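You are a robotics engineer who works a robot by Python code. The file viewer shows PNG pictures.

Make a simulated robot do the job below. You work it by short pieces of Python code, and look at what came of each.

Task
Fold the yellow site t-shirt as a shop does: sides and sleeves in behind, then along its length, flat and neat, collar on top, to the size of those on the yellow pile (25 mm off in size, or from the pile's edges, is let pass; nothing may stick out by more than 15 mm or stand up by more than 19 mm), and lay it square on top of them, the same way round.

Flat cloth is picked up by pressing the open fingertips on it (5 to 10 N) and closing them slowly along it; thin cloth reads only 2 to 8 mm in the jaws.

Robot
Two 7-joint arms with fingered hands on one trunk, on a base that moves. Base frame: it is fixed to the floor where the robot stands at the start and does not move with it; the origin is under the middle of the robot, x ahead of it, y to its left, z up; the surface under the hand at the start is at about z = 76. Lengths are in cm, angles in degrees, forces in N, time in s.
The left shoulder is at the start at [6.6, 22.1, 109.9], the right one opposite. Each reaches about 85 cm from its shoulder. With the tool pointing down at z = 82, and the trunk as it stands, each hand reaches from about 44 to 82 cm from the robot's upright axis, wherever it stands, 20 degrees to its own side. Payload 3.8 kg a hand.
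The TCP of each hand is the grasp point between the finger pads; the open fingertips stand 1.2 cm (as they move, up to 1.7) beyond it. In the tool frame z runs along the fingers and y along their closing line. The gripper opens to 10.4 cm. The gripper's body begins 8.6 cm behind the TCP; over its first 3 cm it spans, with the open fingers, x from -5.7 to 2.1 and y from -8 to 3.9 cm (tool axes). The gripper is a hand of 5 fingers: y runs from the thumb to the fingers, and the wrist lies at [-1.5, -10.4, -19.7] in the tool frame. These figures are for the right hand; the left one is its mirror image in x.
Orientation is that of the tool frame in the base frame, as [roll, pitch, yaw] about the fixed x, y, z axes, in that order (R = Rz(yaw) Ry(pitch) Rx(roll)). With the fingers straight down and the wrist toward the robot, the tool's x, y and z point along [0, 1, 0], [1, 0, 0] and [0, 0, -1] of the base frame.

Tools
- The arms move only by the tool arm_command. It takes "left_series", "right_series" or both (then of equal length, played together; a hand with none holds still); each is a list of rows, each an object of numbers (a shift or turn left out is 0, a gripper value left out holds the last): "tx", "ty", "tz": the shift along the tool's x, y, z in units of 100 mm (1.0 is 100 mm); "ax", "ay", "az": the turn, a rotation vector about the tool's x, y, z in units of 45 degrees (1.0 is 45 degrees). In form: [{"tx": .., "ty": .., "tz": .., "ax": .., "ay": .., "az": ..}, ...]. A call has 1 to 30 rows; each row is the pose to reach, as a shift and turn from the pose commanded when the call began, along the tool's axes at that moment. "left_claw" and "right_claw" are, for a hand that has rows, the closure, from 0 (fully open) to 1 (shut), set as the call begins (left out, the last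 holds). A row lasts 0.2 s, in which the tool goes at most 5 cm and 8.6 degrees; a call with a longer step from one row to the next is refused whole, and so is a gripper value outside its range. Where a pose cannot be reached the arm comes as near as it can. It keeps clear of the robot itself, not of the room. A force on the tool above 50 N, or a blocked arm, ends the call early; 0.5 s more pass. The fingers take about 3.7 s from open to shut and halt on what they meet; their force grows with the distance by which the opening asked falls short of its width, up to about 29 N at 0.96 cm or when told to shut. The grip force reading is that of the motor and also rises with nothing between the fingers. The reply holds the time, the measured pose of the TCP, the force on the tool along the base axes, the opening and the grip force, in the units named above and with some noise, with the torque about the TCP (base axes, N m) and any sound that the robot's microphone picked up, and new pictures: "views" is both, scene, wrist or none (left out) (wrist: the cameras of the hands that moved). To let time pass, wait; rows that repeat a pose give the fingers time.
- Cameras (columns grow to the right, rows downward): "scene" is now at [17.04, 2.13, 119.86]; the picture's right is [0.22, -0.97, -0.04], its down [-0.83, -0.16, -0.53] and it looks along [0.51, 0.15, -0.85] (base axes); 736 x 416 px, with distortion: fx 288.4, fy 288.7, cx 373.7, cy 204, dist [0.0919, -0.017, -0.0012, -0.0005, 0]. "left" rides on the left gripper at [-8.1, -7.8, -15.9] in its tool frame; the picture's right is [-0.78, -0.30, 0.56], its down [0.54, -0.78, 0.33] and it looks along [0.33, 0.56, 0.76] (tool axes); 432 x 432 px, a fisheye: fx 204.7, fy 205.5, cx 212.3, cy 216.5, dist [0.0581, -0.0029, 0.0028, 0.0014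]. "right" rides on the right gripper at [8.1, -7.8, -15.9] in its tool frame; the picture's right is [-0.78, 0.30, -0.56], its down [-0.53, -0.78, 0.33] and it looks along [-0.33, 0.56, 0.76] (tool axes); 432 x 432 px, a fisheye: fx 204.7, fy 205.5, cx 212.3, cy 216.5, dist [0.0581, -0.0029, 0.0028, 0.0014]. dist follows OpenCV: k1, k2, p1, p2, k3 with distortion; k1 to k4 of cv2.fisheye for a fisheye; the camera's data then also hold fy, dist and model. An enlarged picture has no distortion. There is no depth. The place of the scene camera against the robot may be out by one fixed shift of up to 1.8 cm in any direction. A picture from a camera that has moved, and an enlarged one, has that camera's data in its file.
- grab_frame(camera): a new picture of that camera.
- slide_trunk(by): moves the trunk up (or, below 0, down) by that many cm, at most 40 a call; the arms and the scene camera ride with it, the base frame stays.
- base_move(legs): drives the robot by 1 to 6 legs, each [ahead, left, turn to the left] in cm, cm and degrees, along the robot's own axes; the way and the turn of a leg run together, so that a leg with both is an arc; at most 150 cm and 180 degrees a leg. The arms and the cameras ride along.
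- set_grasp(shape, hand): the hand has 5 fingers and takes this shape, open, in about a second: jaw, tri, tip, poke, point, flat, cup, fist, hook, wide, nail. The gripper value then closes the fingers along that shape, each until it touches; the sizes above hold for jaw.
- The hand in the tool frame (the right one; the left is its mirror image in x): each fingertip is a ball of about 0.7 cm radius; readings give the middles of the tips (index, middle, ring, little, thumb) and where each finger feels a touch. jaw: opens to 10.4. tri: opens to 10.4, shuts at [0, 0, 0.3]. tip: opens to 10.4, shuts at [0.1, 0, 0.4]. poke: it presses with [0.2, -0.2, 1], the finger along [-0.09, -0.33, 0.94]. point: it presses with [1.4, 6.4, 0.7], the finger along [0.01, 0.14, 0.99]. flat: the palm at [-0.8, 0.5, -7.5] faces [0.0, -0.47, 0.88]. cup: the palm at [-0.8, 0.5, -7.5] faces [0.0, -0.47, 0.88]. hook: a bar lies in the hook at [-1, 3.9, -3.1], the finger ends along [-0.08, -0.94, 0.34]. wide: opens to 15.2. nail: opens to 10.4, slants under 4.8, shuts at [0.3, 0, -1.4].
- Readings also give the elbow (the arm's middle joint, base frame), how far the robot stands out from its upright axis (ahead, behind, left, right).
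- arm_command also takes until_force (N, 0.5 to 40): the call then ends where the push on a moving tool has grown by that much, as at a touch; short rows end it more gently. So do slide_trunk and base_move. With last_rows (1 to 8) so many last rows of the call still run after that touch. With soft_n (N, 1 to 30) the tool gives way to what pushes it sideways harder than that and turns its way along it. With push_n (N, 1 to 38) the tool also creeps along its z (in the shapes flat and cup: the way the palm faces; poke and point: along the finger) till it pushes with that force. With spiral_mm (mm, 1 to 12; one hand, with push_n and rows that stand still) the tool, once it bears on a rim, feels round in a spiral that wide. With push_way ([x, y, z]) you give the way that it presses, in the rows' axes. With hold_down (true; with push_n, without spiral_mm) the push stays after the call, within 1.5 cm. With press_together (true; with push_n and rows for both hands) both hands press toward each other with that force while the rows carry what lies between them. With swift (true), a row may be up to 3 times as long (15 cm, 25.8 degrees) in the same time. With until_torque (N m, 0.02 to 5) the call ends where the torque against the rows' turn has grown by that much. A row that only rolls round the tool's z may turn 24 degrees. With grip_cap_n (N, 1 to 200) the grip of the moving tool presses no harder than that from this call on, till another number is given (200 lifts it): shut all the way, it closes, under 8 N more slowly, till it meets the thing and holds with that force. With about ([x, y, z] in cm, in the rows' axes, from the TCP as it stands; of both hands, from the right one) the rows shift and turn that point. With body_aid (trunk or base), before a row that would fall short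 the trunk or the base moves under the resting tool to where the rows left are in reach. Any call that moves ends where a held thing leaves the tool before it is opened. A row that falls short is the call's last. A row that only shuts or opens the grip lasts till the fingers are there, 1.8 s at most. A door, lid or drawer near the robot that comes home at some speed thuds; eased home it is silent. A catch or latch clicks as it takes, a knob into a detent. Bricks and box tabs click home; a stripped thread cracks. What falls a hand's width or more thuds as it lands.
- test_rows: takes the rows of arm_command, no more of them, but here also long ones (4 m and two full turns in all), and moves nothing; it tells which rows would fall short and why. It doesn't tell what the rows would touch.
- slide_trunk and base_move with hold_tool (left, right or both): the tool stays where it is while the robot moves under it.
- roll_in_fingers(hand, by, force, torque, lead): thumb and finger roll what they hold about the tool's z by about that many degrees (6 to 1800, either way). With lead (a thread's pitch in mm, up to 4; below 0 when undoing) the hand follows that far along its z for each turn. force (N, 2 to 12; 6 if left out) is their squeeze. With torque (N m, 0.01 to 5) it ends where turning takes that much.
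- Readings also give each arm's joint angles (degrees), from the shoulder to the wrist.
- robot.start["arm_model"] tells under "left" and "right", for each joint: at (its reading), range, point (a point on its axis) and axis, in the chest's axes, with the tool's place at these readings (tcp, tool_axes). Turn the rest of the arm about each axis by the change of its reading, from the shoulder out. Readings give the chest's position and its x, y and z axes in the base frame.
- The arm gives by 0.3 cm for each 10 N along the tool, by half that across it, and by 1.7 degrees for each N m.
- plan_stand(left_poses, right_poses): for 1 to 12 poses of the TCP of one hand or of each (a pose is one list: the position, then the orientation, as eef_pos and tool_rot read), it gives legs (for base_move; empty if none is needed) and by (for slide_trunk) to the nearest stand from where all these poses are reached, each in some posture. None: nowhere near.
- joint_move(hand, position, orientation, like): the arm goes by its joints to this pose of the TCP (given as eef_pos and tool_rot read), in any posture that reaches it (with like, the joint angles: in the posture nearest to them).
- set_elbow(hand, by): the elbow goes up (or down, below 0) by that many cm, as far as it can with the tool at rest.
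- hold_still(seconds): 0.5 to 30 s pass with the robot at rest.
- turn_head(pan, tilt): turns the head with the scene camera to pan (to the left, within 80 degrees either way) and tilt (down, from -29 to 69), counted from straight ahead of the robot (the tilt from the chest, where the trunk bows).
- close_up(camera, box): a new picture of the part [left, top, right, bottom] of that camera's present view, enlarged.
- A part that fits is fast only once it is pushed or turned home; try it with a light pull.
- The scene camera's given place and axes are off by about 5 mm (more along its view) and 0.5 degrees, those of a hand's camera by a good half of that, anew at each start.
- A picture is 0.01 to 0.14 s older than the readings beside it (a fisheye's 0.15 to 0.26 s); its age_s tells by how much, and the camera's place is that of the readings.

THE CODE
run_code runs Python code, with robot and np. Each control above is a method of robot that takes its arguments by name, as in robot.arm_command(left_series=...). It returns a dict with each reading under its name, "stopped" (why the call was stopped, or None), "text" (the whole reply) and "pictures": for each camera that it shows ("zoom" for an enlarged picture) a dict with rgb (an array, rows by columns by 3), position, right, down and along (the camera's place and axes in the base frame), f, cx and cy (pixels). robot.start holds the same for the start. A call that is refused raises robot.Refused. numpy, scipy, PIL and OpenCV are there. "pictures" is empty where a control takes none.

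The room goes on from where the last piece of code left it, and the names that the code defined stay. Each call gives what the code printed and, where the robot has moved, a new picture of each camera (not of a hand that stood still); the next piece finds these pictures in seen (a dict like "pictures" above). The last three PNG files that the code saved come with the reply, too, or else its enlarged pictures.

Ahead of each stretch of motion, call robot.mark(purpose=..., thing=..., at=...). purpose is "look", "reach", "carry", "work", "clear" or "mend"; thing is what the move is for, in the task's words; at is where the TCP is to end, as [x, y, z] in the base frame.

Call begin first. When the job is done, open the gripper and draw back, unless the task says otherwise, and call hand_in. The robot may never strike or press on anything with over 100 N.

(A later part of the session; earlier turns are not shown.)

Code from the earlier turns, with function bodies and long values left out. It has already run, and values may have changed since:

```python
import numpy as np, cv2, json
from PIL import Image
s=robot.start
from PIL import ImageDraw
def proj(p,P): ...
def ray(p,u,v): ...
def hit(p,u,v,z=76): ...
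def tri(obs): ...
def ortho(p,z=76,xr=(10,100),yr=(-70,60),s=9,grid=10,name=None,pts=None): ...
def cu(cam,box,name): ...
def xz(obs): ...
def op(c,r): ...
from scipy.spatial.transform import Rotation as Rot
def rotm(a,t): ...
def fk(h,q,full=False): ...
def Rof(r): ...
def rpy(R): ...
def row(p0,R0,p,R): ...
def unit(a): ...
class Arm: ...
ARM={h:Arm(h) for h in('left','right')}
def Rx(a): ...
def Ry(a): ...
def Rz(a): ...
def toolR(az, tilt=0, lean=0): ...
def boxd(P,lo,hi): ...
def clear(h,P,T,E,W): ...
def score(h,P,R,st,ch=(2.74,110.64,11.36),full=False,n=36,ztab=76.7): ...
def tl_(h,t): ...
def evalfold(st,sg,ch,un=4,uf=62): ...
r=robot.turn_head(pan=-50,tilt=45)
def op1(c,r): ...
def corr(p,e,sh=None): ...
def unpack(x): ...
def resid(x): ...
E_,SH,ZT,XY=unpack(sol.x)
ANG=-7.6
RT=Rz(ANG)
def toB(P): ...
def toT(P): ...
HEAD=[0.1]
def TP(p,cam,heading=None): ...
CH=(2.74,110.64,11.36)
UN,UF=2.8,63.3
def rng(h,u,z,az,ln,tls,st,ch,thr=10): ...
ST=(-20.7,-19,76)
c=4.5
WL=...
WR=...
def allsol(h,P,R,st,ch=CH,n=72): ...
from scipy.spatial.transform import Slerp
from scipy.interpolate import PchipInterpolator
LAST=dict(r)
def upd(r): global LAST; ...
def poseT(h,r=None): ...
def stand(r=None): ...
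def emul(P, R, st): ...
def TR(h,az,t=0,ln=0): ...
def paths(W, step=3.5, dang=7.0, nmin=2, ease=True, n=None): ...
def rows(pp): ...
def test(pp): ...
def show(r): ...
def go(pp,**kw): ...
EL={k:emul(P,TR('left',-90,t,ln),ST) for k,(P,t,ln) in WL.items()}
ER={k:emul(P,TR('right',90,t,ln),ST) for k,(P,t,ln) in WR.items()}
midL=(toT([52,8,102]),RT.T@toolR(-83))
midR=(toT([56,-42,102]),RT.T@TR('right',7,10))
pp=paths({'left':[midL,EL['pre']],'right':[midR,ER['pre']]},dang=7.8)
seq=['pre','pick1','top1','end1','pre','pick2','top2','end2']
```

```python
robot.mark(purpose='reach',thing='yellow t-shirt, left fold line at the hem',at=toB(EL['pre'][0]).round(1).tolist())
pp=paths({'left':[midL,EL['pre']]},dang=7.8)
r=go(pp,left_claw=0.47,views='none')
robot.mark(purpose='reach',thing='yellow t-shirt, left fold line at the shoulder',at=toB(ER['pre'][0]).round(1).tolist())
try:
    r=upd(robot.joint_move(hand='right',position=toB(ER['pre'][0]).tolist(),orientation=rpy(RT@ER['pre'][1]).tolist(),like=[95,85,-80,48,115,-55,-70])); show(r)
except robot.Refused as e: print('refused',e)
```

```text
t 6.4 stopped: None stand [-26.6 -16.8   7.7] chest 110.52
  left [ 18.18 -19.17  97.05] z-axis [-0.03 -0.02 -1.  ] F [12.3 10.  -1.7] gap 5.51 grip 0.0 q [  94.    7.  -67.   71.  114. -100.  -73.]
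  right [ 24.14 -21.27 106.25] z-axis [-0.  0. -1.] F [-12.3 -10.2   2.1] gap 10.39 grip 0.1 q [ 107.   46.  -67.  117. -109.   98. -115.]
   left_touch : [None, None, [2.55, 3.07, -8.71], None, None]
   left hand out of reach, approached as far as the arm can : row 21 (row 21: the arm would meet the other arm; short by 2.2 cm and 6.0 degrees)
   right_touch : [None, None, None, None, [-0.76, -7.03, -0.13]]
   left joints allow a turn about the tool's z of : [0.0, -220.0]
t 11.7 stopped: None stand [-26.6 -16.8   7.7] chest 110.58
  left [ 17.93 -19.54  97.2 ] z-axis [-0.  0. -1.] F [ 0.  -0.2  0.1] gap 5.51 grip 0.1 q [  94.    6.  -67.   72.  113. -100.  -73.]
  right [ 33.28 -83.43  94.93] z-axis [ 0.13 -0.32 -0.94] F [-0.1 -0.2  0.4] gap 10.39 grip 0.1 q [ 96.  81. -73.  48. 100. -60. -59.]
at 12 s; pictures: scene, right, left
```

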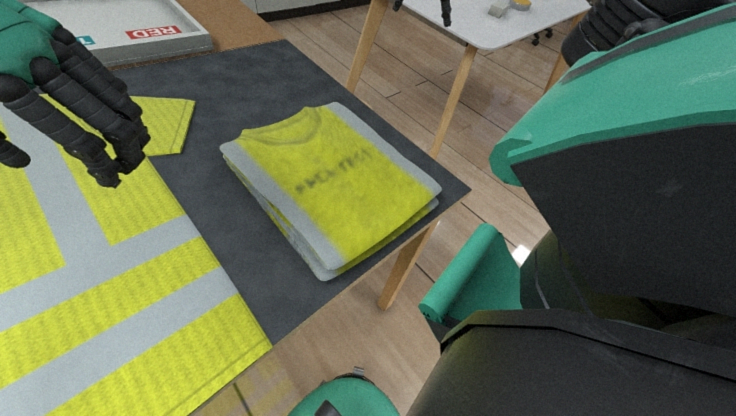

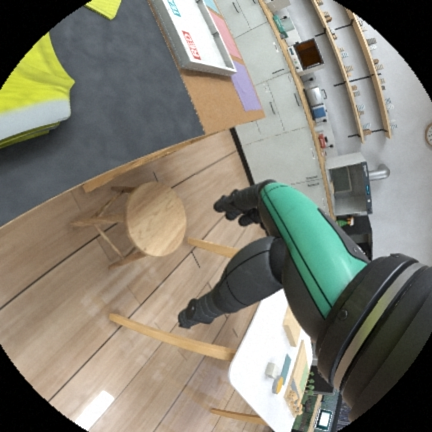

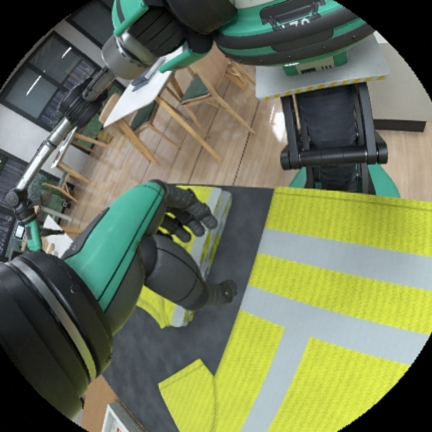

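```python
zb=cu('left',[230,20,420,210],'z.png'); Image.fromarray(zb['rgb']).resize((1080,1080),Image.LANCZOS).save('z.png')
print({a:b for a,b in zb.items() if a!='rgb'})
im=Image.fromarray(zb['rgb']).resize((1080,1080),Image.LANCZOS); d=ImageDraw.Draw(im)
for P in [(15.5,y,69) for y in(-14,14)]+[(x,y,z) for x in(0,10) for y in(-16,16) for z in(77,90)]:
    u,v,_=proj(zb,P); u*=2.5; v*=2.5; d.ellipse([u-4,v-4,u+4,v+4],outline='red'); d.text((u+5,v),str(P),fill='red')
im.save('z2.png')
```

```text
{'position': array([ 45.38,   2.33, 113.17]), 'right': array([-0.2119,  0.8039, -0.5557]), 'down': array([ 0.9425,  0.0176, -0.3339]), 'along': array([-0.2586, -0.5946, -0.7613]), 'f': 204.5, 'cx': -6.7, 'cy': 438.4, 'age_s': 0.184}
at 12 s; pictures: z.png, z2.png
```

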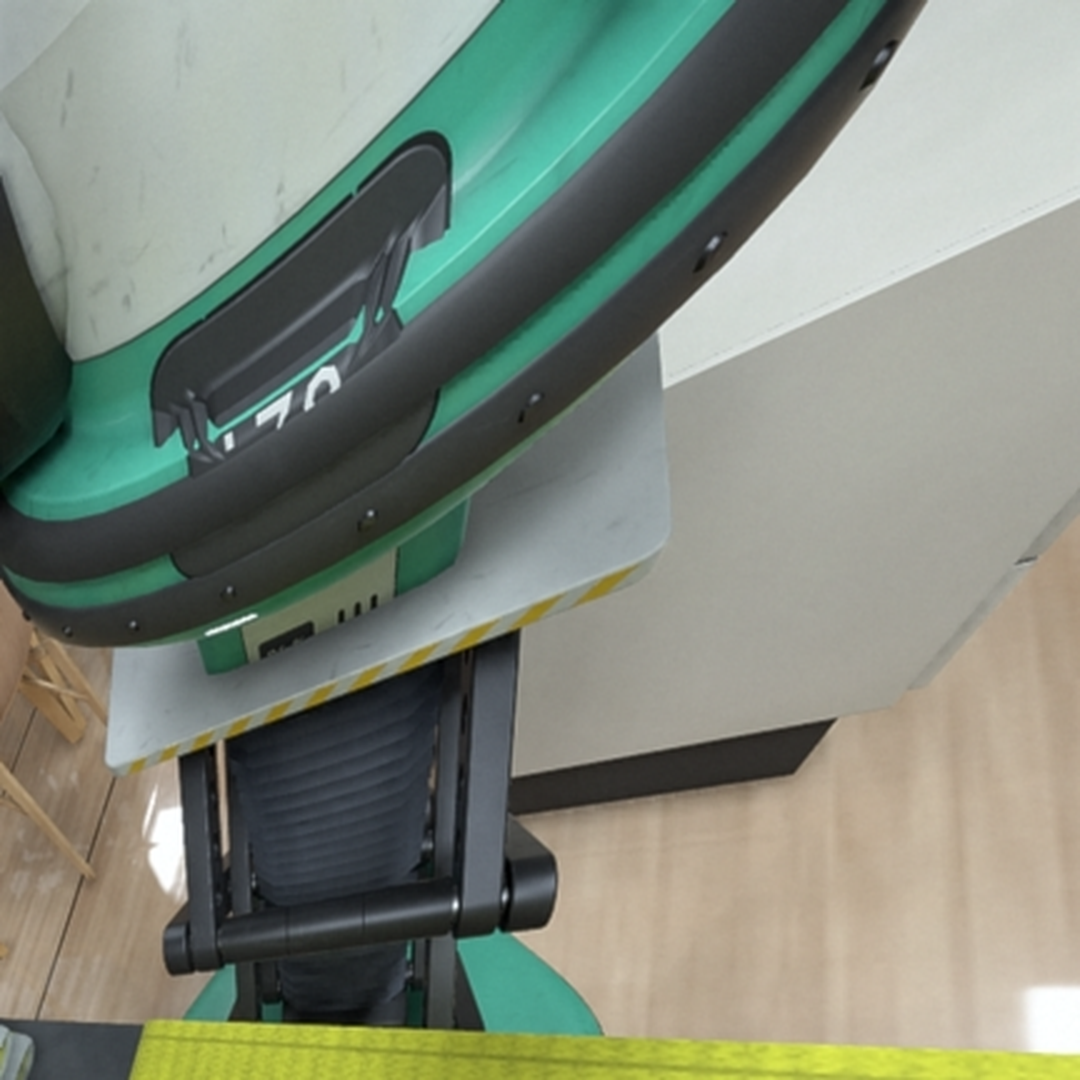

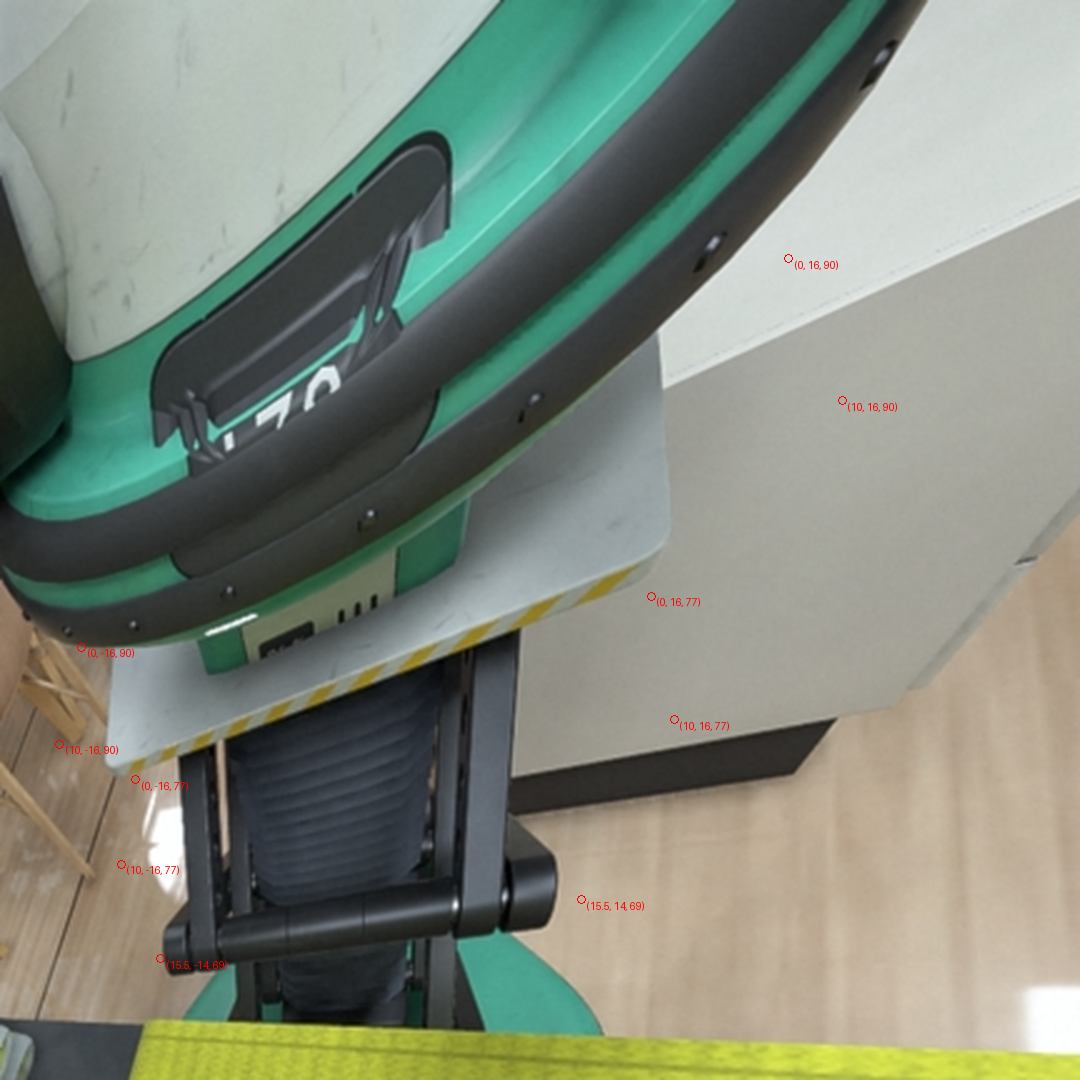

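```python
print('counter',toT(hit(zb,795/2.5,775/2.5,0)).round(),toT(hit(zb,515/2.5,812/2.5,0)).round())
def legs_to(st):
    n=stand(); d=Rz(-st[2])[:2,:2]@(np.array(st[:2])-n[:2]); return [[0,0,float(st[2]-n[2])],[float(d[0]),float(d[1]),0]]
L=legs_to((-21.2,-19,76)); print(L)
robot.mark(purpose='reach',thing='yellow t-shirt, left fold line',at=toB([UF,12,95]).round(1).tolist())
r=upd(robot.base_move(legs=L)); show(r)
```

```text
counter [-82.  32.   0.] [-82.   1.   0.]
[[0, 0, 68.3], [-0.8371439822377088, -5.734208669175471, 0]]
t 16.2 stopped: None stand [-21.6 -19.3  74.1] chest 110.58
  left [-1.37 20.76 97.21] z-axis [-0. -0. -1.] F [-0.   0.3  0. ] gap 5.51 grip 0.0 q [  94.    6.  -67.   72.  113. -100.  -73.]
  right [63.41  9.65 94.98] z-axis [ 0.34 -0.01 -0.94] F [-0.3  0.2  0.1] gap 10.39 grip 0.1 q [ 96.  81. -73.  48. 100. -60. -59.]
at 16 s; pictures: scene, right, left
```

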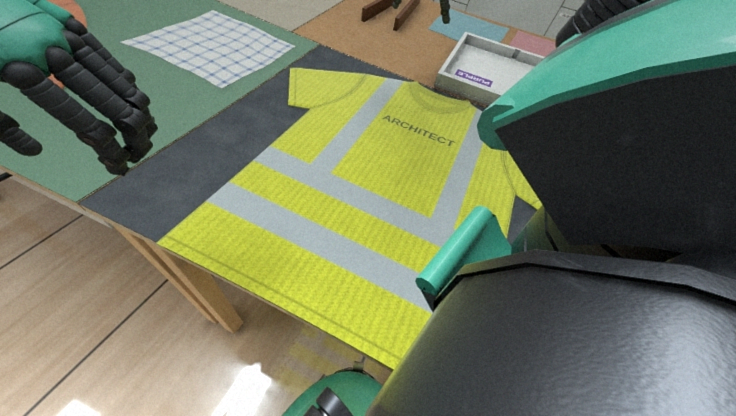

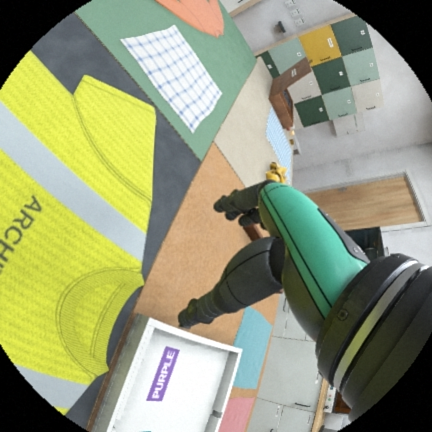

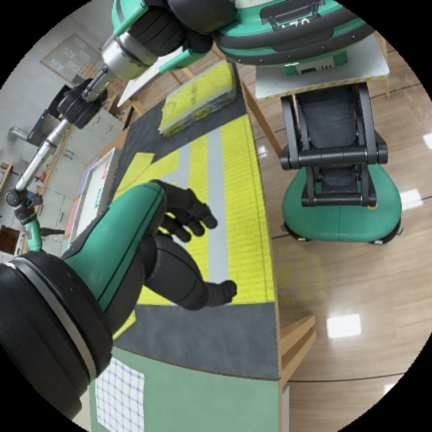

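```python
SHIRT=[(0,24.8),(41.2,24.8),(39.4,29.4),(53,38),(64,21),(68.4,9),(70,7.6),(67.7,0),(70,-7.6),(68.4,-9),(64,-21),(53,-38),(39.4,-29.4),(41.2,-24.8),(0,-24.8),(26,15.3),(26,10.7),(26,-10.7),(26,-15.3),(66.2,15.3),(67.7,10.7)]
def views(z=None,cams=('scene','right','left'),xr=(-5,75),yr=(-42,45),sc=9,pts=None,src=None):
    for i,cm in enumerate(cams):
        p=(src or {}).get(cm) or robot.grab_frame(camera=cm)['pictures'][cm]
        ortho(TP(p,cm),z=z or ZT,xr=xr,yr=yr,s=sc,grid=5,name='o%d.png'%i,pts=pts)
views(pts=SHIRT,src=seen)
for h,W,az in(('left',WL,-90),('right',WR,90)):
    print(h,[(k,round(score(h,P,TR(h,az,t,ln),stand()))) for k,(P,t,ln) in W.items()])
seq=['pre','pick1','top1','end1','pre','pick2','top2','end2']
print(test({'left':[(WL[k][0],TR('left',-90,*WL[k][1:])) for k in seq],'right':[(WR[k][0],TR('right',90,*WR[k][1:])) for k in seq]}))
```

```text
left [('pre', 19), ('pick1', 21), ('top1', 14), ('end1', 17), ('pick2', 14), ('top2', 22), ('end2', 14)]
right [('pre', 25), ('pick1', -50), ('top1', 40), ('end1', 9), ('pick2', 22), ('top2', 24), ('end2', 17)]
every row is in reach
at 16 s; pictures: scene, o0.png, o1.png, o2.png
```

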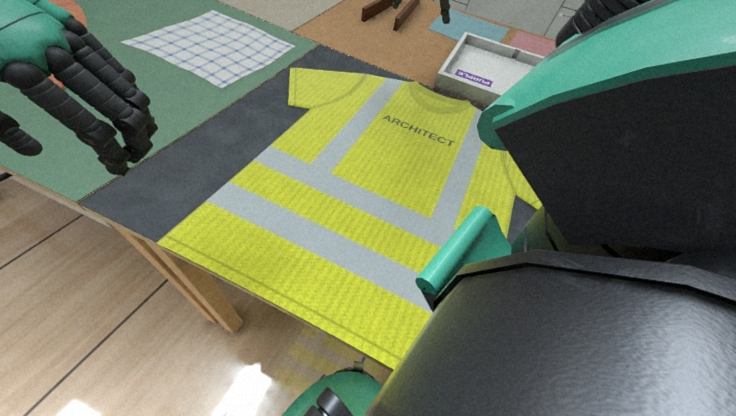

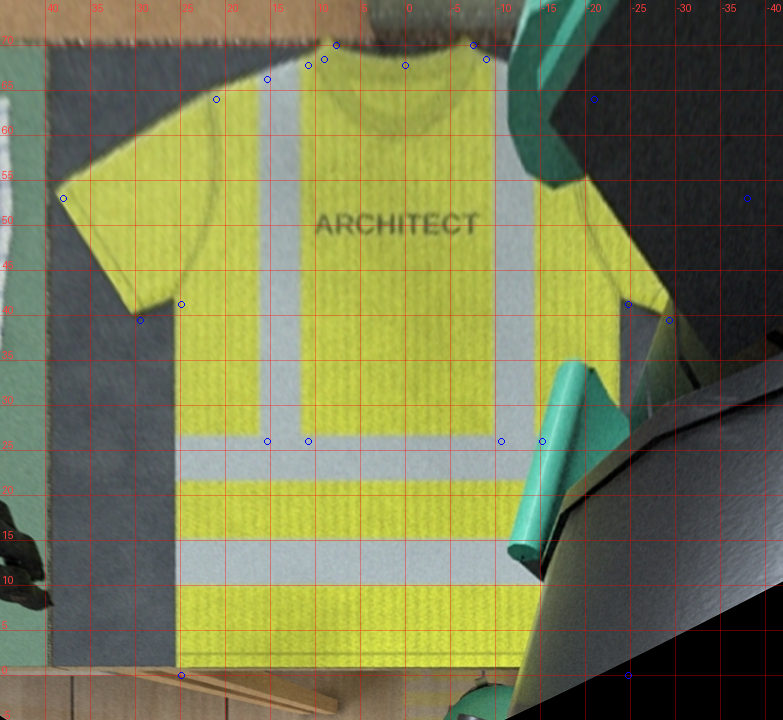

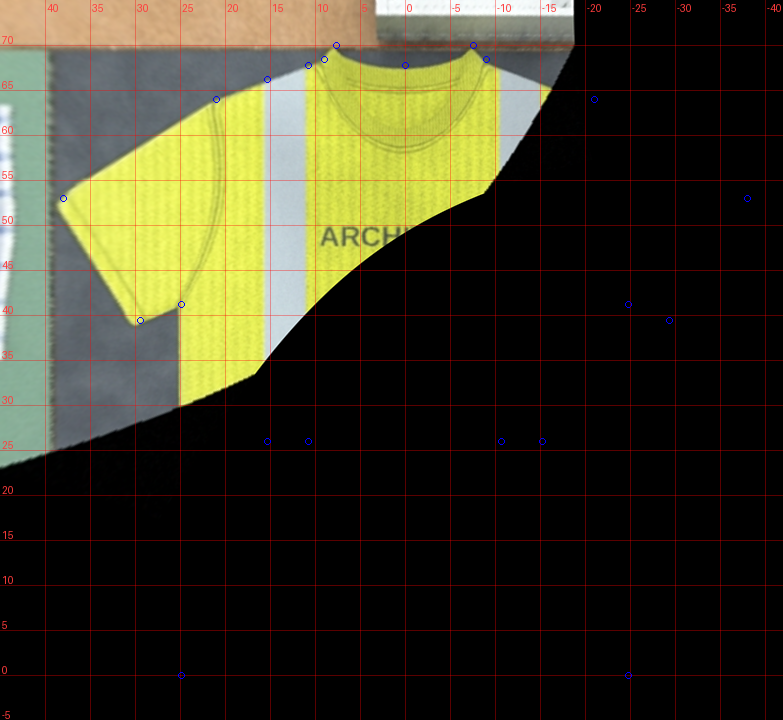

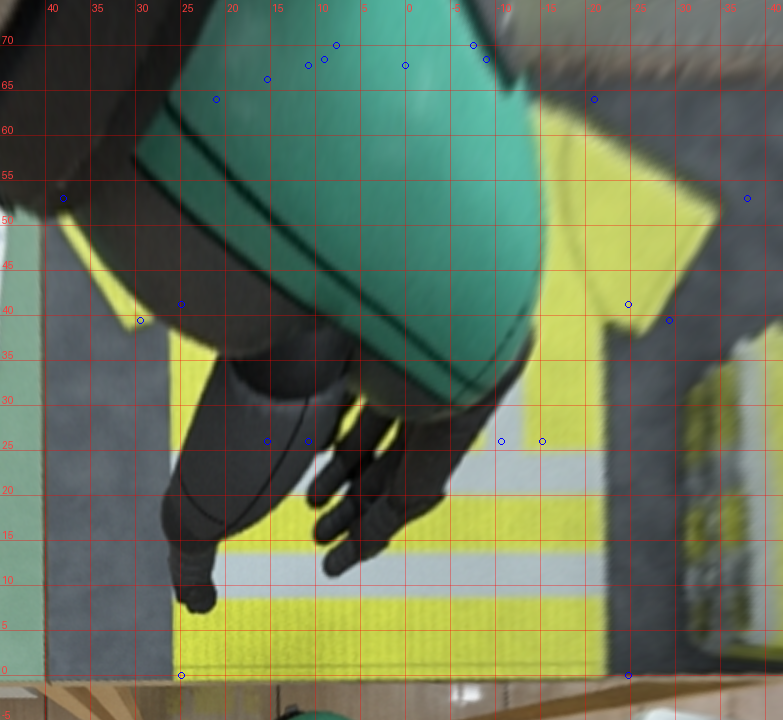

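```python
print(LAST['left_fingertips'])
UF=63.0
RL1=TR('left',-90,3,0); RR1=TR('right',86,22,2)
print(score('right',[UF,14.5,77.2],RR1,stand(),full=True))
pp=paths({'left':[([UN,14.8,81],RL1)],'right':[([UF,14.5,81],RR1)]},step=2.2); print(len(pp['left']),test(pp))
robot.mark(purpose='reach',thing='yellow t-shirt, left fold line',at=toB([UF,14.5,77.5]).round(1).tolist())
r=go(pp,right_claw=0.47,views='none')
for h in('left','right'): print(h,r[h+'_fingertips'])
```

```text
[[-0.55, 3.51, 0.45], [1.09, 3.5, 0.37], [2.74, 3.56, 0.02], [4.14, 3.69, -1.19], [0.01, -3.5, 0.28]]
(np.float64(18.39500638323389), array([  97.12551845,   65.46232128, -126.9353995 ,   34.39500638,  -20.74492828,   30.00329503,   98.56550588]))
11 every row is in reach
t 18.9 stopped: None stand [-21.6 -19.3  74.1] chest 110.53
  left [ 2.86 14.79 80.96] z-axis [ 0.05  0.   -1.  ] F [ 0.2  0.1 -0.1] gap 5.51 grip 0.1 q [ 86.  -3. -85.  66. 110. -90. -97.]
  right [63.02 14.45 80.96] z-axis [ 0.38  0.01 -0.93] F [-0.2 -0.2  0.2] gap 5.47 grip 0.1 q [ 77.  73. -76.  43. 113. -38. -62.]
   left joints allow a turn about the tool's z of : [90.0, -240.0]
   right joints allow a turn about the tool's z of : [10.0, -10.0]
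left [[-0.55, 3.51, 0.45], [1.09, 3.5, 0.37], [2.74, 3.56, 0.02], [4.14, 3.69, -1.19], [0.01, -3.5, 0.28]]
right [[0.61, 3.44, 0.44], [-1.06, 3.43, 0.49], [-2.75, 3.5, 0.03], [-4.15, 3.75, -1.25], [0.02, -3.61, 0.28]]
at 19 s; pictures: scene, right, left
```

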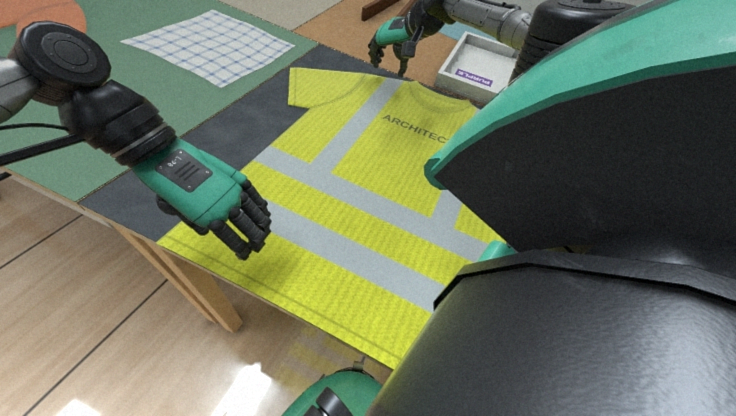

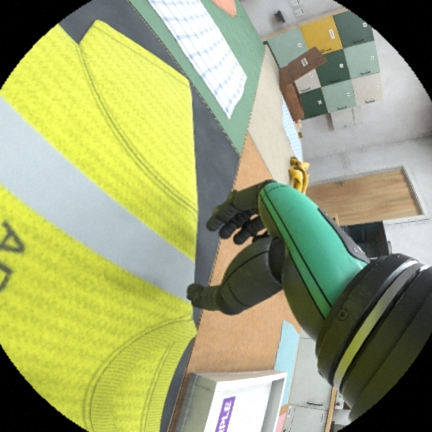

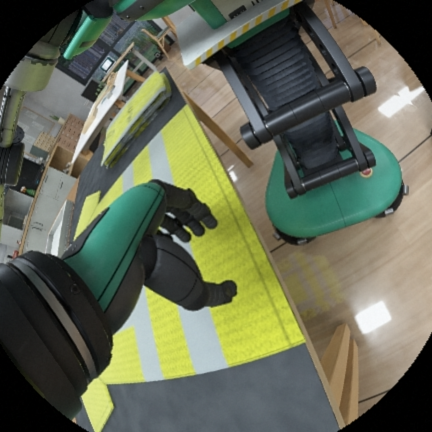

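```python
def tips(h,r=None):
    r=r or LAST; P,R=poseT(h,r); return P+np.array(r[h+'_fingertips'])@R.T
A=[]
for z in(76.8,76.0):
    a=ortho(TP(seen['left'],'left'),z=z,xr=(-3,30),yr=(-27,30),s=11,grid=5,pts=SHIRT+list(tips('left')))
    b=ortho(TP(seen['right'],'right'),z=z,xr=(38,71),yr=(-10,42),s=11,grid=5,pts=SHIRT+list(tips('right')))
    A.append(np.hstack([np.array(a),np.array(b)]))
Image.fromarray(np.vstack(A)).save('o.png')
print(tips('left').round(2),tips('right').round(2))
W1=dict(seen)
```

```text
[[ 2.34 11.28 80.47]
 [ 3.97 11.29 80.64]
 [ 5.6  11.23 81.08]
 [ 6.94 11.1  82.36]
 [ 2.88 18.29 80.69]] [[62.85 17.93 80.44]
 [64.41 17.8  81.03]
 [65.8  17.74 82.1 ]
 [66.62 17.87 83.82]
 [62.87 10.86 80.57]]
at 19 s; pictures: o.png
```

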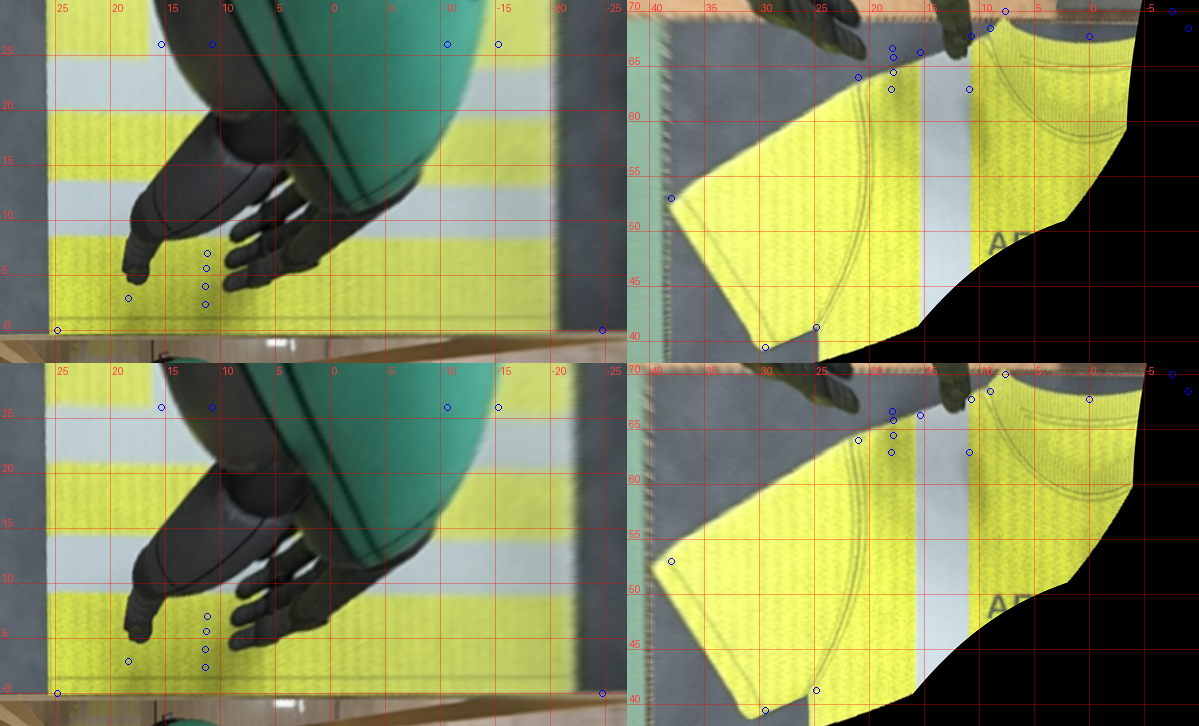

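```python
robot.mark(purpose='reach',thing='yellow t-shirt, left fold line',at=toB([UF,14.1,77.6]).round(1).tolist())
pp=paths({'left':[([UN,14.8,78.5],RL1)],'right':[([62.7,14.05,78.7],RR1)]},n=3)
r=go(pp,views='none')
still=lambda n:[dict(tx=0,ty=0,tz=0)]*n
r=upd(robot.arm_command(left_series=still(9),right_series=still(9),push_n=7,views='none')); show(r)
print(tips('left').round(2),tips('right').round(2))
```

```text
t 19.9 stopped: None stand [-21.6 -19.3  74.1] chest 110.52
  left [ 2.85 14.85 78.49] z-axis [ 0.05  0.   -1.  ] F [0.1 0.1 0.1] gap 5.51 grip 0.1 q [ 84.  -4. -86.  64. 109. -89. -99.]
  right [62.76 14.06 78.7 ] z-axis [ 0.37  0.01 -0.93] F [-0.2 -0.   0.3] gap 5.47 grip 0.0 q [ 73.  73. -75.  42. 116. -36. -64.]
   left joints allow a turn about the tool's z of : [70.0, -250.0]
   right joints allow a turn about the tool's z of : [10.0, -10.0]
t 22.2 stopped: None stand [-21.6 -19.3  74.1] chest 110.53
  left [ 2.84 14.76 76.94] z-axis [ 0.05 -0.   -1.  ] F [-1.6 -0.   7.4] gap 5.51 grip 0.2 q [  82.   -4.  -87.   62.  108.  -88. -101.]
  right [63.2  14.05 77.67] z-axis [ 0.37  0.01 -0.93] F [-1.4 -0.8  6. ] gap 5.46 grip 0.1 q [ 72.  69. -73.  36. 118. -36. -69.]
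   left_mean force : [-0.38, 0.23, 2.52]
   right_mean force : [-1.1, -0.21, 3.08]
   left joints allow a turn about the tool's z of : [50.0, -250.0]
   right joints allow a turn about the tool's z of : [10.0, 0.0]
[[ 2.32 11.35 76.46]
 [ 3.95 11.26 76.63]
 [ 5.58 11.2  77.06]
 [ 6.92 11.07 78.35]
 [ 2.86 18.39 76.65]] [[63.05 17.53 77.17]
 [64.61 17.39 77.74]
 [66.01 17.31 78.8 ]
 [66.84 17.44 80.52]
 [63.02 10.46 77.26]]
at 22 s; pictures: scene, right, left
```

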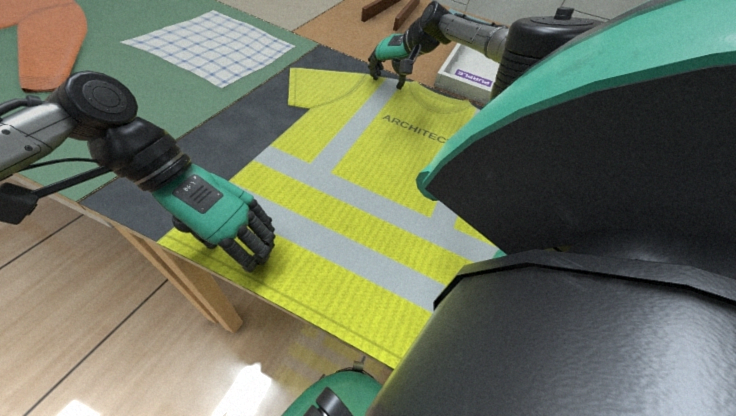

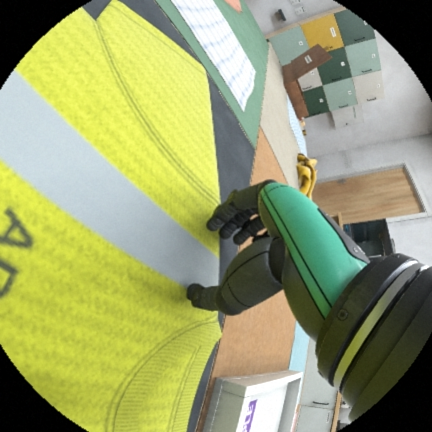

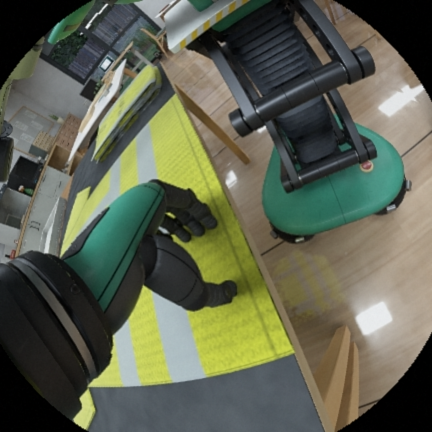

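```python
for h in('left','right'):
    F=RT.T@LAST[h+'_wrist_force']; M_=RT.T@LAST[h+'_wrist_torque']; print(h,F.round(1),M_.round(3),'centre of pressure v',(100*M_[0]/F[2]).round(1),'u',(-100*M_[1]/F[2]).round(1))
print(LAST['text'])
```

```text
left [-1.6 -0.   7.4] [0.139 0.019 0.   ] centre of pressure v 1.9 u -0.3
right [-1.4 -0.8  6. ] [ 0.042  0.066 -0.01 ] centre of pressure v 0.7 u -1.1
time_s: 22.2
left_eef_pos: [33.32, 27.3, 76.94]
left_tool_rot: [180.0, -3.0, -7.6]
left_wrist_force: [-1.6, 0.2, 7.4]
left_mean force: [-0.38, 0.23, 2.52]
left_wrist_torque: [0.14, 0.0, 0.0]
left_finger_gap: 5.51
left_grasp_force: 0.2
left_shape: jaw
left_fingertips: [[-0.55, 3.41, 0.45], [1.09, 3.5, 0.37], [2.74, 3.56, 0.02], [4.14, 3.69, -1.19], [0.0, -3.63, 0.29]]
left_joint angles: [82.0, -4.4, -86.6, 62.2, 107.7, -88.4, -100.6]
left_elbow: [2.6, 34.89, 100.31]
right_eef_pos: [93.05, 18.62, 77.67]
right_tool_rot: [177.6, 21.8, 167.3]
right_wrist_force: [-1.5, -0.6, 6.0]
right_mean force: [-1.1, -0.21, 3.08]
right_wrist_torque: [0.05, 0.06, -0.01]
right_finger_gap: 5.46
right_grasp_force: 0.1
right_shape: jaw
right_fingertips: [[0.61, 3.44, 0.44], [-1.06, 3.43, 0.49], [-2.75, 3.5, 0.03], [-4.15, 3.75, -1.25], [0.02, -3.61, 0.28]]
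right_joint angles: [71.9, 69.3, -73.1, 36.2, 118.4, -36.2, -68.8]
right_elbow: [56.49, -5.2, 104.1]
left joints allow a turn about the tool's z of: [50.0, -250.0]
right joints allow a turn about the tool's z of: [10.0, 0.0]
trunk travel left (down, up): [-18.1, 27.5]
robot x, y, heading: [4.59, -3.24, 66.5]
stands out: [61.0, 38.0, 30.0, 76.0]
chest position: [5.7, -0.49, 110.53]
chest axes: [[0.3875, 0.9006, -0.1971], [-0.9187, 0.395, -0.0011], [0.0769, 0.1815, 0.9804]]
head pan, tilt: [-50.0, 45.0]
at 22 s; pictures: none, as the robot has not moved
```

```python
robot.mark(purpose='work',thing='yellow t-shirt, pinch up the left fold line',at=LAST['right_eef_pos'])
r=upd(robot.arm_command(left_series=[dict(ax=1.2/45)]*13,right_series=still(13),left_claw=1,right_claw=1,push_n=7,views='none')); show(r)
for h in('left','right'): print(r[h+'_fingertips'])
za=cu('left',[140,160,290,310],'za.png'); zb=cu('right',[140,170,290,320],'zb.png')
```

```text
t 25.3 stopped: None stand [-21.6 -19.3  74.1] chest 110.53
  left [ 2.86 14.62 76.93] z-axis [ 0.06  0.02 -1.  ] F [ 1.4 -1.2  4.1] gap 0.75 grip 29.2 q [  82.   -4.  -87.   64.  107.  -88. -100.]
  right [63.18 14.39 77.85] z-axis [ 0.37  0.02 -0.93] F [0.8 4.9 9.9] gap 0.0 grip 0.1 q [ 72.  70. -73.  37. 119. -36. -69.]
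   left_mean force : [-0.26, -0.94, 6.95]
   right_mean force : [-0.46, 2.01, 7.55]
   right_touch : [[1.01, 2.47, 1.44], None, None, None, None]
   left joints allow a turn about the tool's z of : [60.0, -190.0]
   right joints allow a turn about the tool's z of : [10.0, 0.0]
[[-0.6, 2.31, 0.32], [1.11, 0.69, 0.27], [2.88, 1.24, 0.0], [4.15, 1.53, -1.2], [-0.34, 1.37, -0.4]]
[[0.61, 2.21, 0.65], [-1.15, 0.08, 0.48], [-2.71, -0.13, 0.09], [-4.25, 0.21, -1.18], [-0.08, -0.98, 0.39]]
at 27 s; pictures: scene, right, left, za.png, zb.png
```

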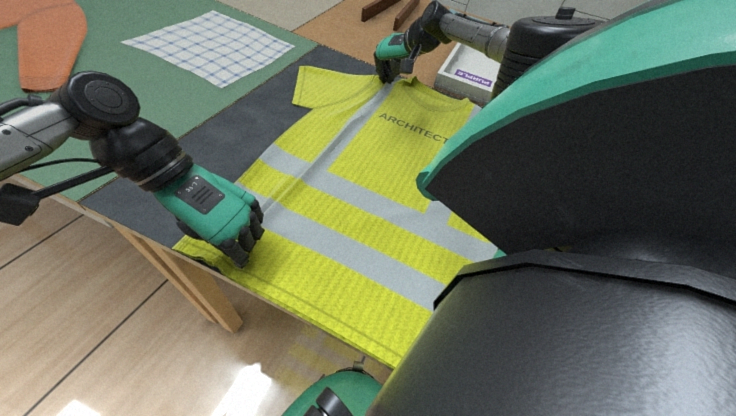

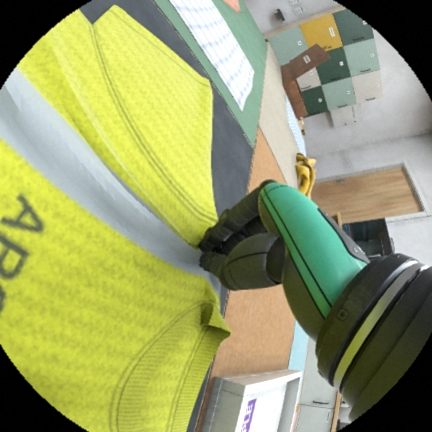

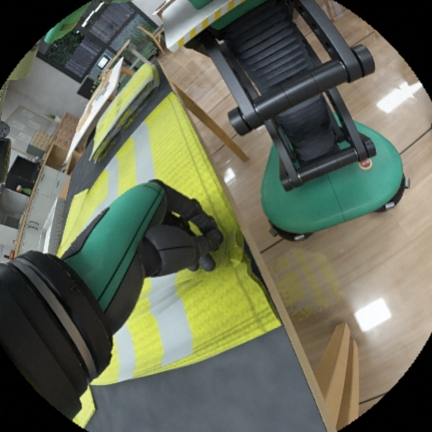

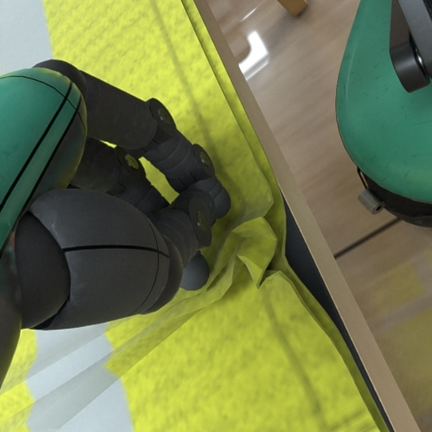

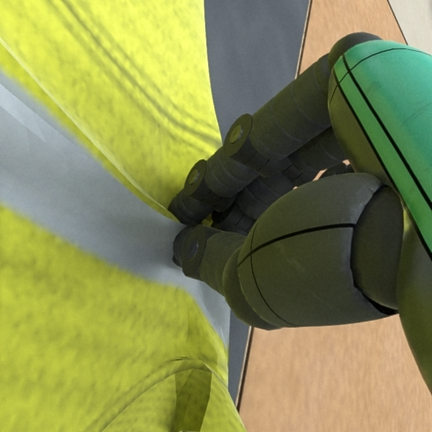

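```python
g=robot.grab_frame(camera='left'); print(g['text'])
za=cu('left',[180,205,260,285],'za.png'); zb=cu('right',[170,215,250,295],'zb.png'); zc=cu('scene',[160,190,300,290],'zc.png')
Image.fromarray(np.hstack([cv2.resize(za['rgb'],(700,700),interpolation=cv2.INTER_CUBIC),cv2.resize(zb['rgb'],(700,700),interpolation=cv2.INTER_CUBIC)])).point(lambda x:255*(x/255)**.7).save('za.png')
zd=cu('scene',[340,30,440,110],'zb.png')
```

```text
taken
at 33 s; pictures: zc.png, za.png, zb.png
```

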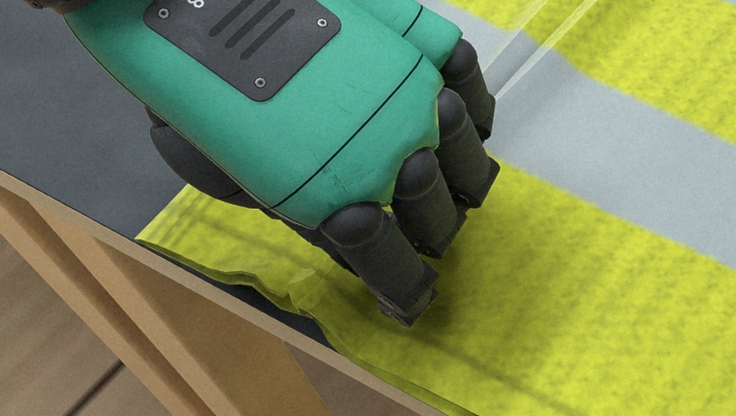

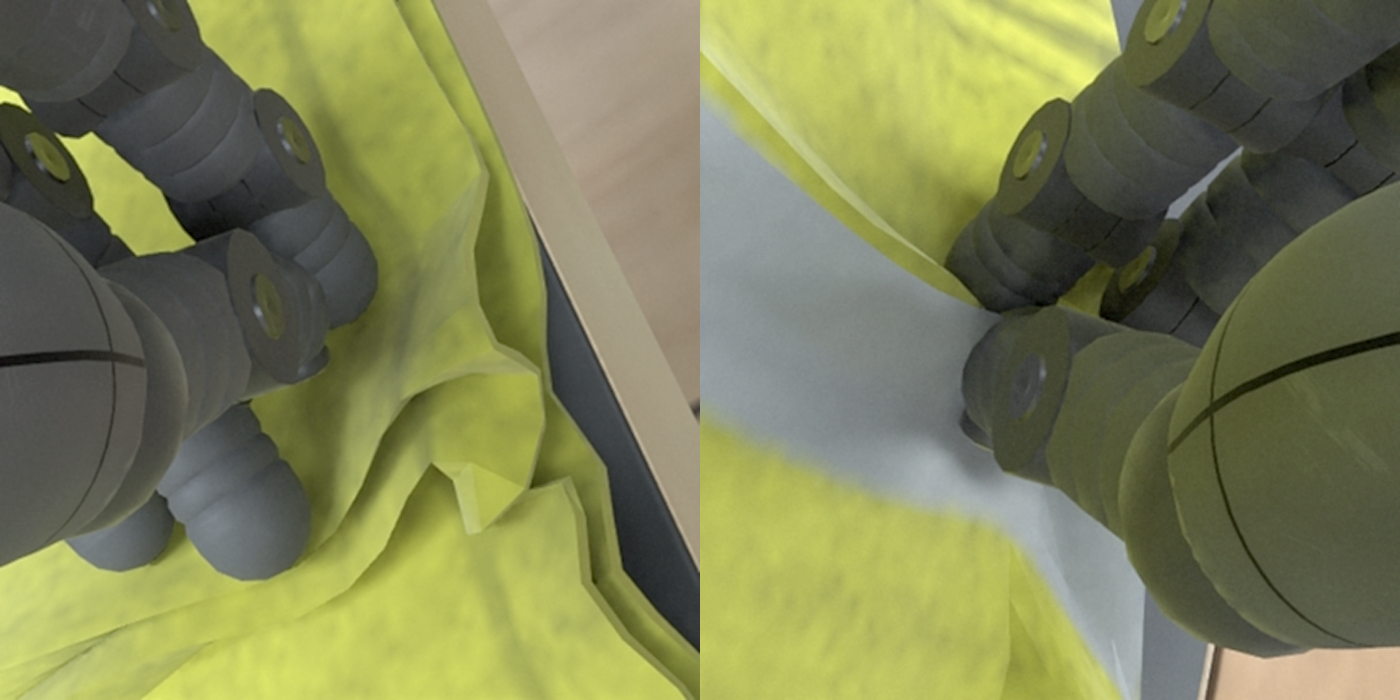

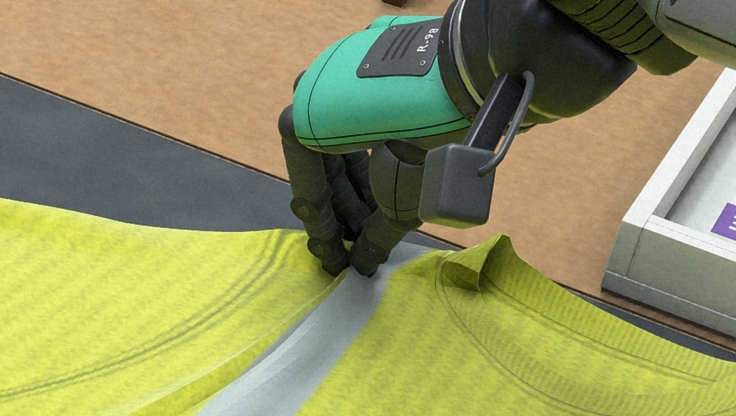

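```python
r=upd(robot.hold_still(seconds=0.5)); show(r)
for h in('left','right'): print(r[h+'_fingertips'],r[h+'_wrist_torque'])
views(cams=('scene',),pts=[(u,v+.9) for u,v in np.array(SHIRT)+[.7,0]])
ortho(TP(robot.grab_frame(camera='left')['pictures']['left'],'left'),z=75.75,xr=(-3,25),yr=(-5,30),s=25,grid=5,name='o1.png',pts=tips('left'))
```

```text
t 35.2 stopped: None stand [-21.6 -19.3  74.1] chest 110.53
  left [ 2.84 14.6  77.03] z-axis [ 0.06  0.02 -1.  ] F [ 0.9 -0.3  5.8] gap 0.0 grip 29.3 q [  82.   -4.  -87.   64.  107.  -88. -100.]
  right [63.27 13.97 77.81] z-axis [ 0.37  0.01 -0.93] F [-0.9 -2.1  9.4] gap 0.0 grip 28.4 q [ 72.  70. -73.  36. 118. -36. -69.]
   left_mean force : [0.94, -0.37, 5.81]
   right_mean force : [-1.33, -1.98, 9.21]
   right_touch : [[0.99, 1.04, 1.27], None, None, None, None]
[[-0.53, 1.65, 0.34], [1.04, -0.76, -0.02], [2.78, 0.29, 0.11], [4.27, 0.39, -1.22], [0.1, 1.35, -0.1]] [-0.13, 0.02, 0.03]
[[0.65, 0.78, 0.46], [-1.09, -0.54, 0.2], [-2.71, -0.13, 0.09], [-4.25, 0.21, -1.18], [0.0, -0.39, 0.16]] [0.07, 0.11, 0.03]
at 37 s; pictures: scene, o0.png, o1.png
```

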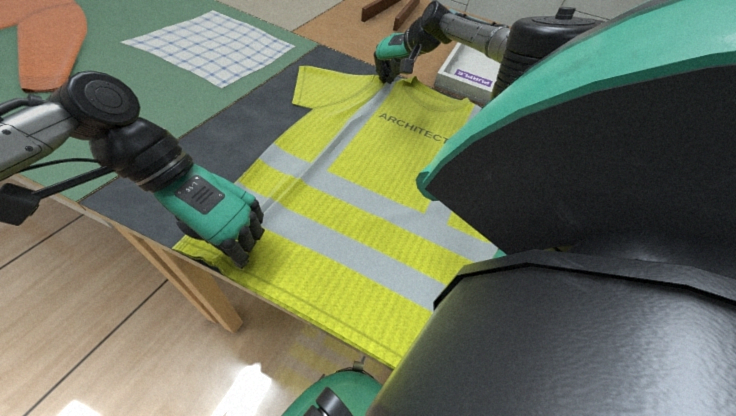

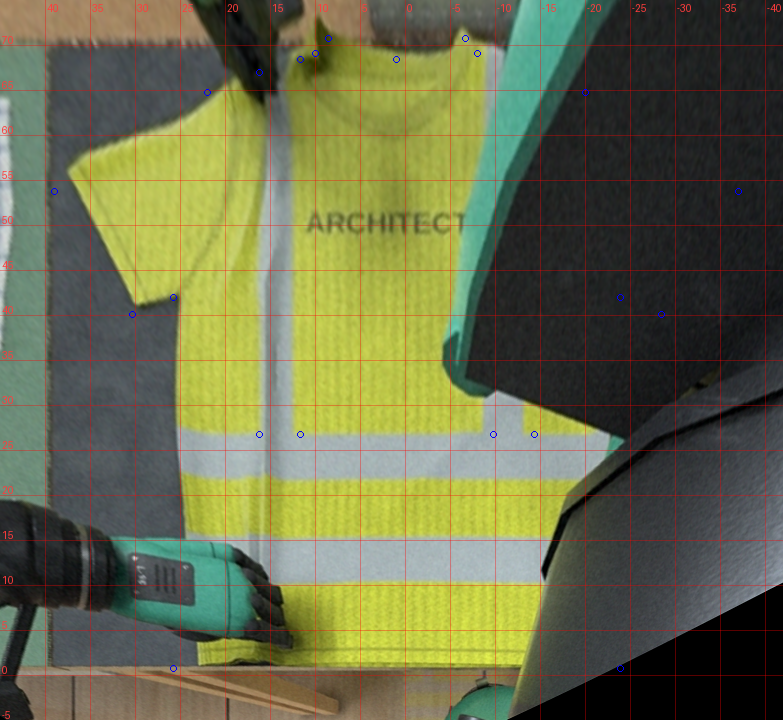

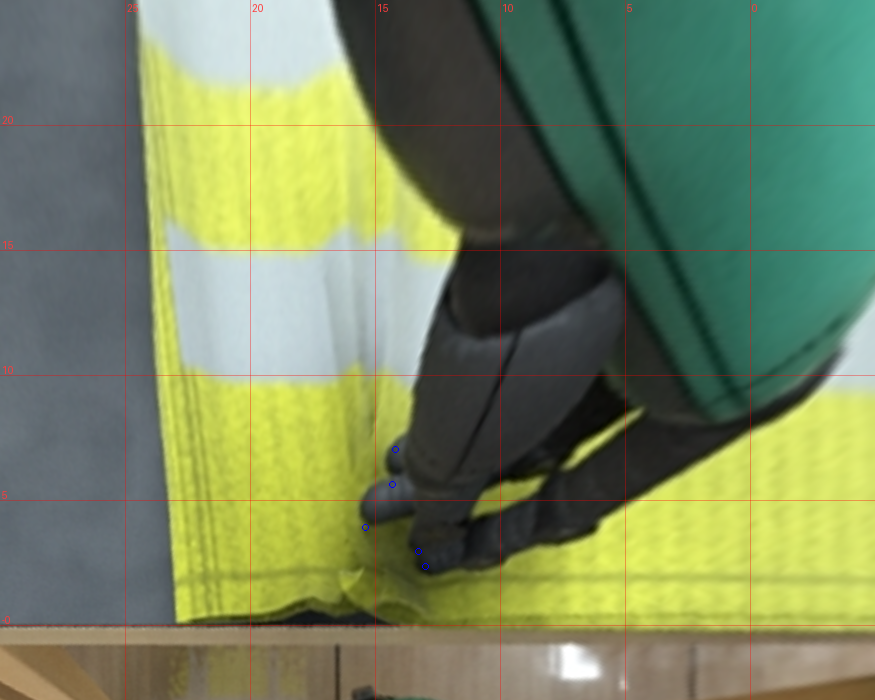

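```python
robot.mark(purpose='mend',thing='yellow t-shirt, left hem corner',at=toB([2.4,21.9,77]).round(1).tolist())
RLc=TR('left',-90,3,3)
pp=paths({'left':[([2.8,14.7,79.3],TR('left',-90,3,0)),([2.5,20,80],RLc),([2.4,21.9,79],RLc),([2.4,21.9,77.5],RLc)]},step=1.5,n=11); print(test(pp))
r=go(pp,left_claw=0.56,views='none')
r=upd(robot.arm_command(left_series=still(7),push_n=5,views='none')); show(r)
def cop(h):
    F=RT.T@LAST[h+'_wrist_force']; M_=RT.T@LAST[h+'_wrist_torque']; return np.round([-100*M_[1]/F[2],100*M_[0]/F[2]],1)
print(cop('left'),LAST['left_fingertips'])
za=cu('left',[170,200,310,340],'za.png')
```

```text
every row is in reach
t 42.2 stopped: None stand [-21.6 -19.3  74.1] chest 110.61
  left [ 2.4 22.  77.2] z-axis [ 0.05 -0.05 -1.  ] F [-0.3  0.3  0.9] gap 4.57 grip 0.0 q [  85.  -13.  -87.   34.  112.  -97. -118.]
  right [63.28 13.98 77.81] z-axis [ 0.37  0.01 -0.93] F [-1.4 -2.7  9.4] gap 0.0 grip 29.1 q [ 72.  69. -73.  36. 118. -36. -69.]
   left_touch : [None, None, None, None, [-0.45, -3.48, 1.23]]
   right_touch : [[1.04, 0.98, 1.31], None, None, None, None]
   left joints allow a turn about the tool's z of : [10.0, -250.0]
t 44.1 stopped: None stand [-21.6 -19.3  74.1] chest 110.61
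  left [ 2.4  22.04 77.16] z-axis [ 0.05 -0.05 -1.  ] F [-1.8  0.5  4. ] gap 4.61 grip 0.0 q [  85.  -14.  -87.   33.  112.  -97. -118.]
  right [63.27 13.98 77.81] z-axis [ 0.37  0.01 -0.93] F [-0.3 -2.1  8.8] gap 0.0 grip 28.5 q [ 72.  69. -73.  36. 118. -36. -69.]
   left_mean force : [-1.17, 0.53, 4.16]
   left_touch : [None, None, None, None, [-0.39, -3.44, 1.16]]
   right_mean force : [-0.84, -1.99, 9.23]
   right_touch : [[0.92, 0.98, 1.27], None, None, None, None]
   left joints allow a turn about the tool's z of : [10.0, -250.0]
[-1.7  3.1] [[-0.57, 2.98, 0.37], [1.08, 3.01, 0.35], [2.68, 2.95, 0.03], [4.3, 3.3, -1.17], [-0.02, -3.07, 0.36]]
at 44 s; pictures: scene, left, za.png
```

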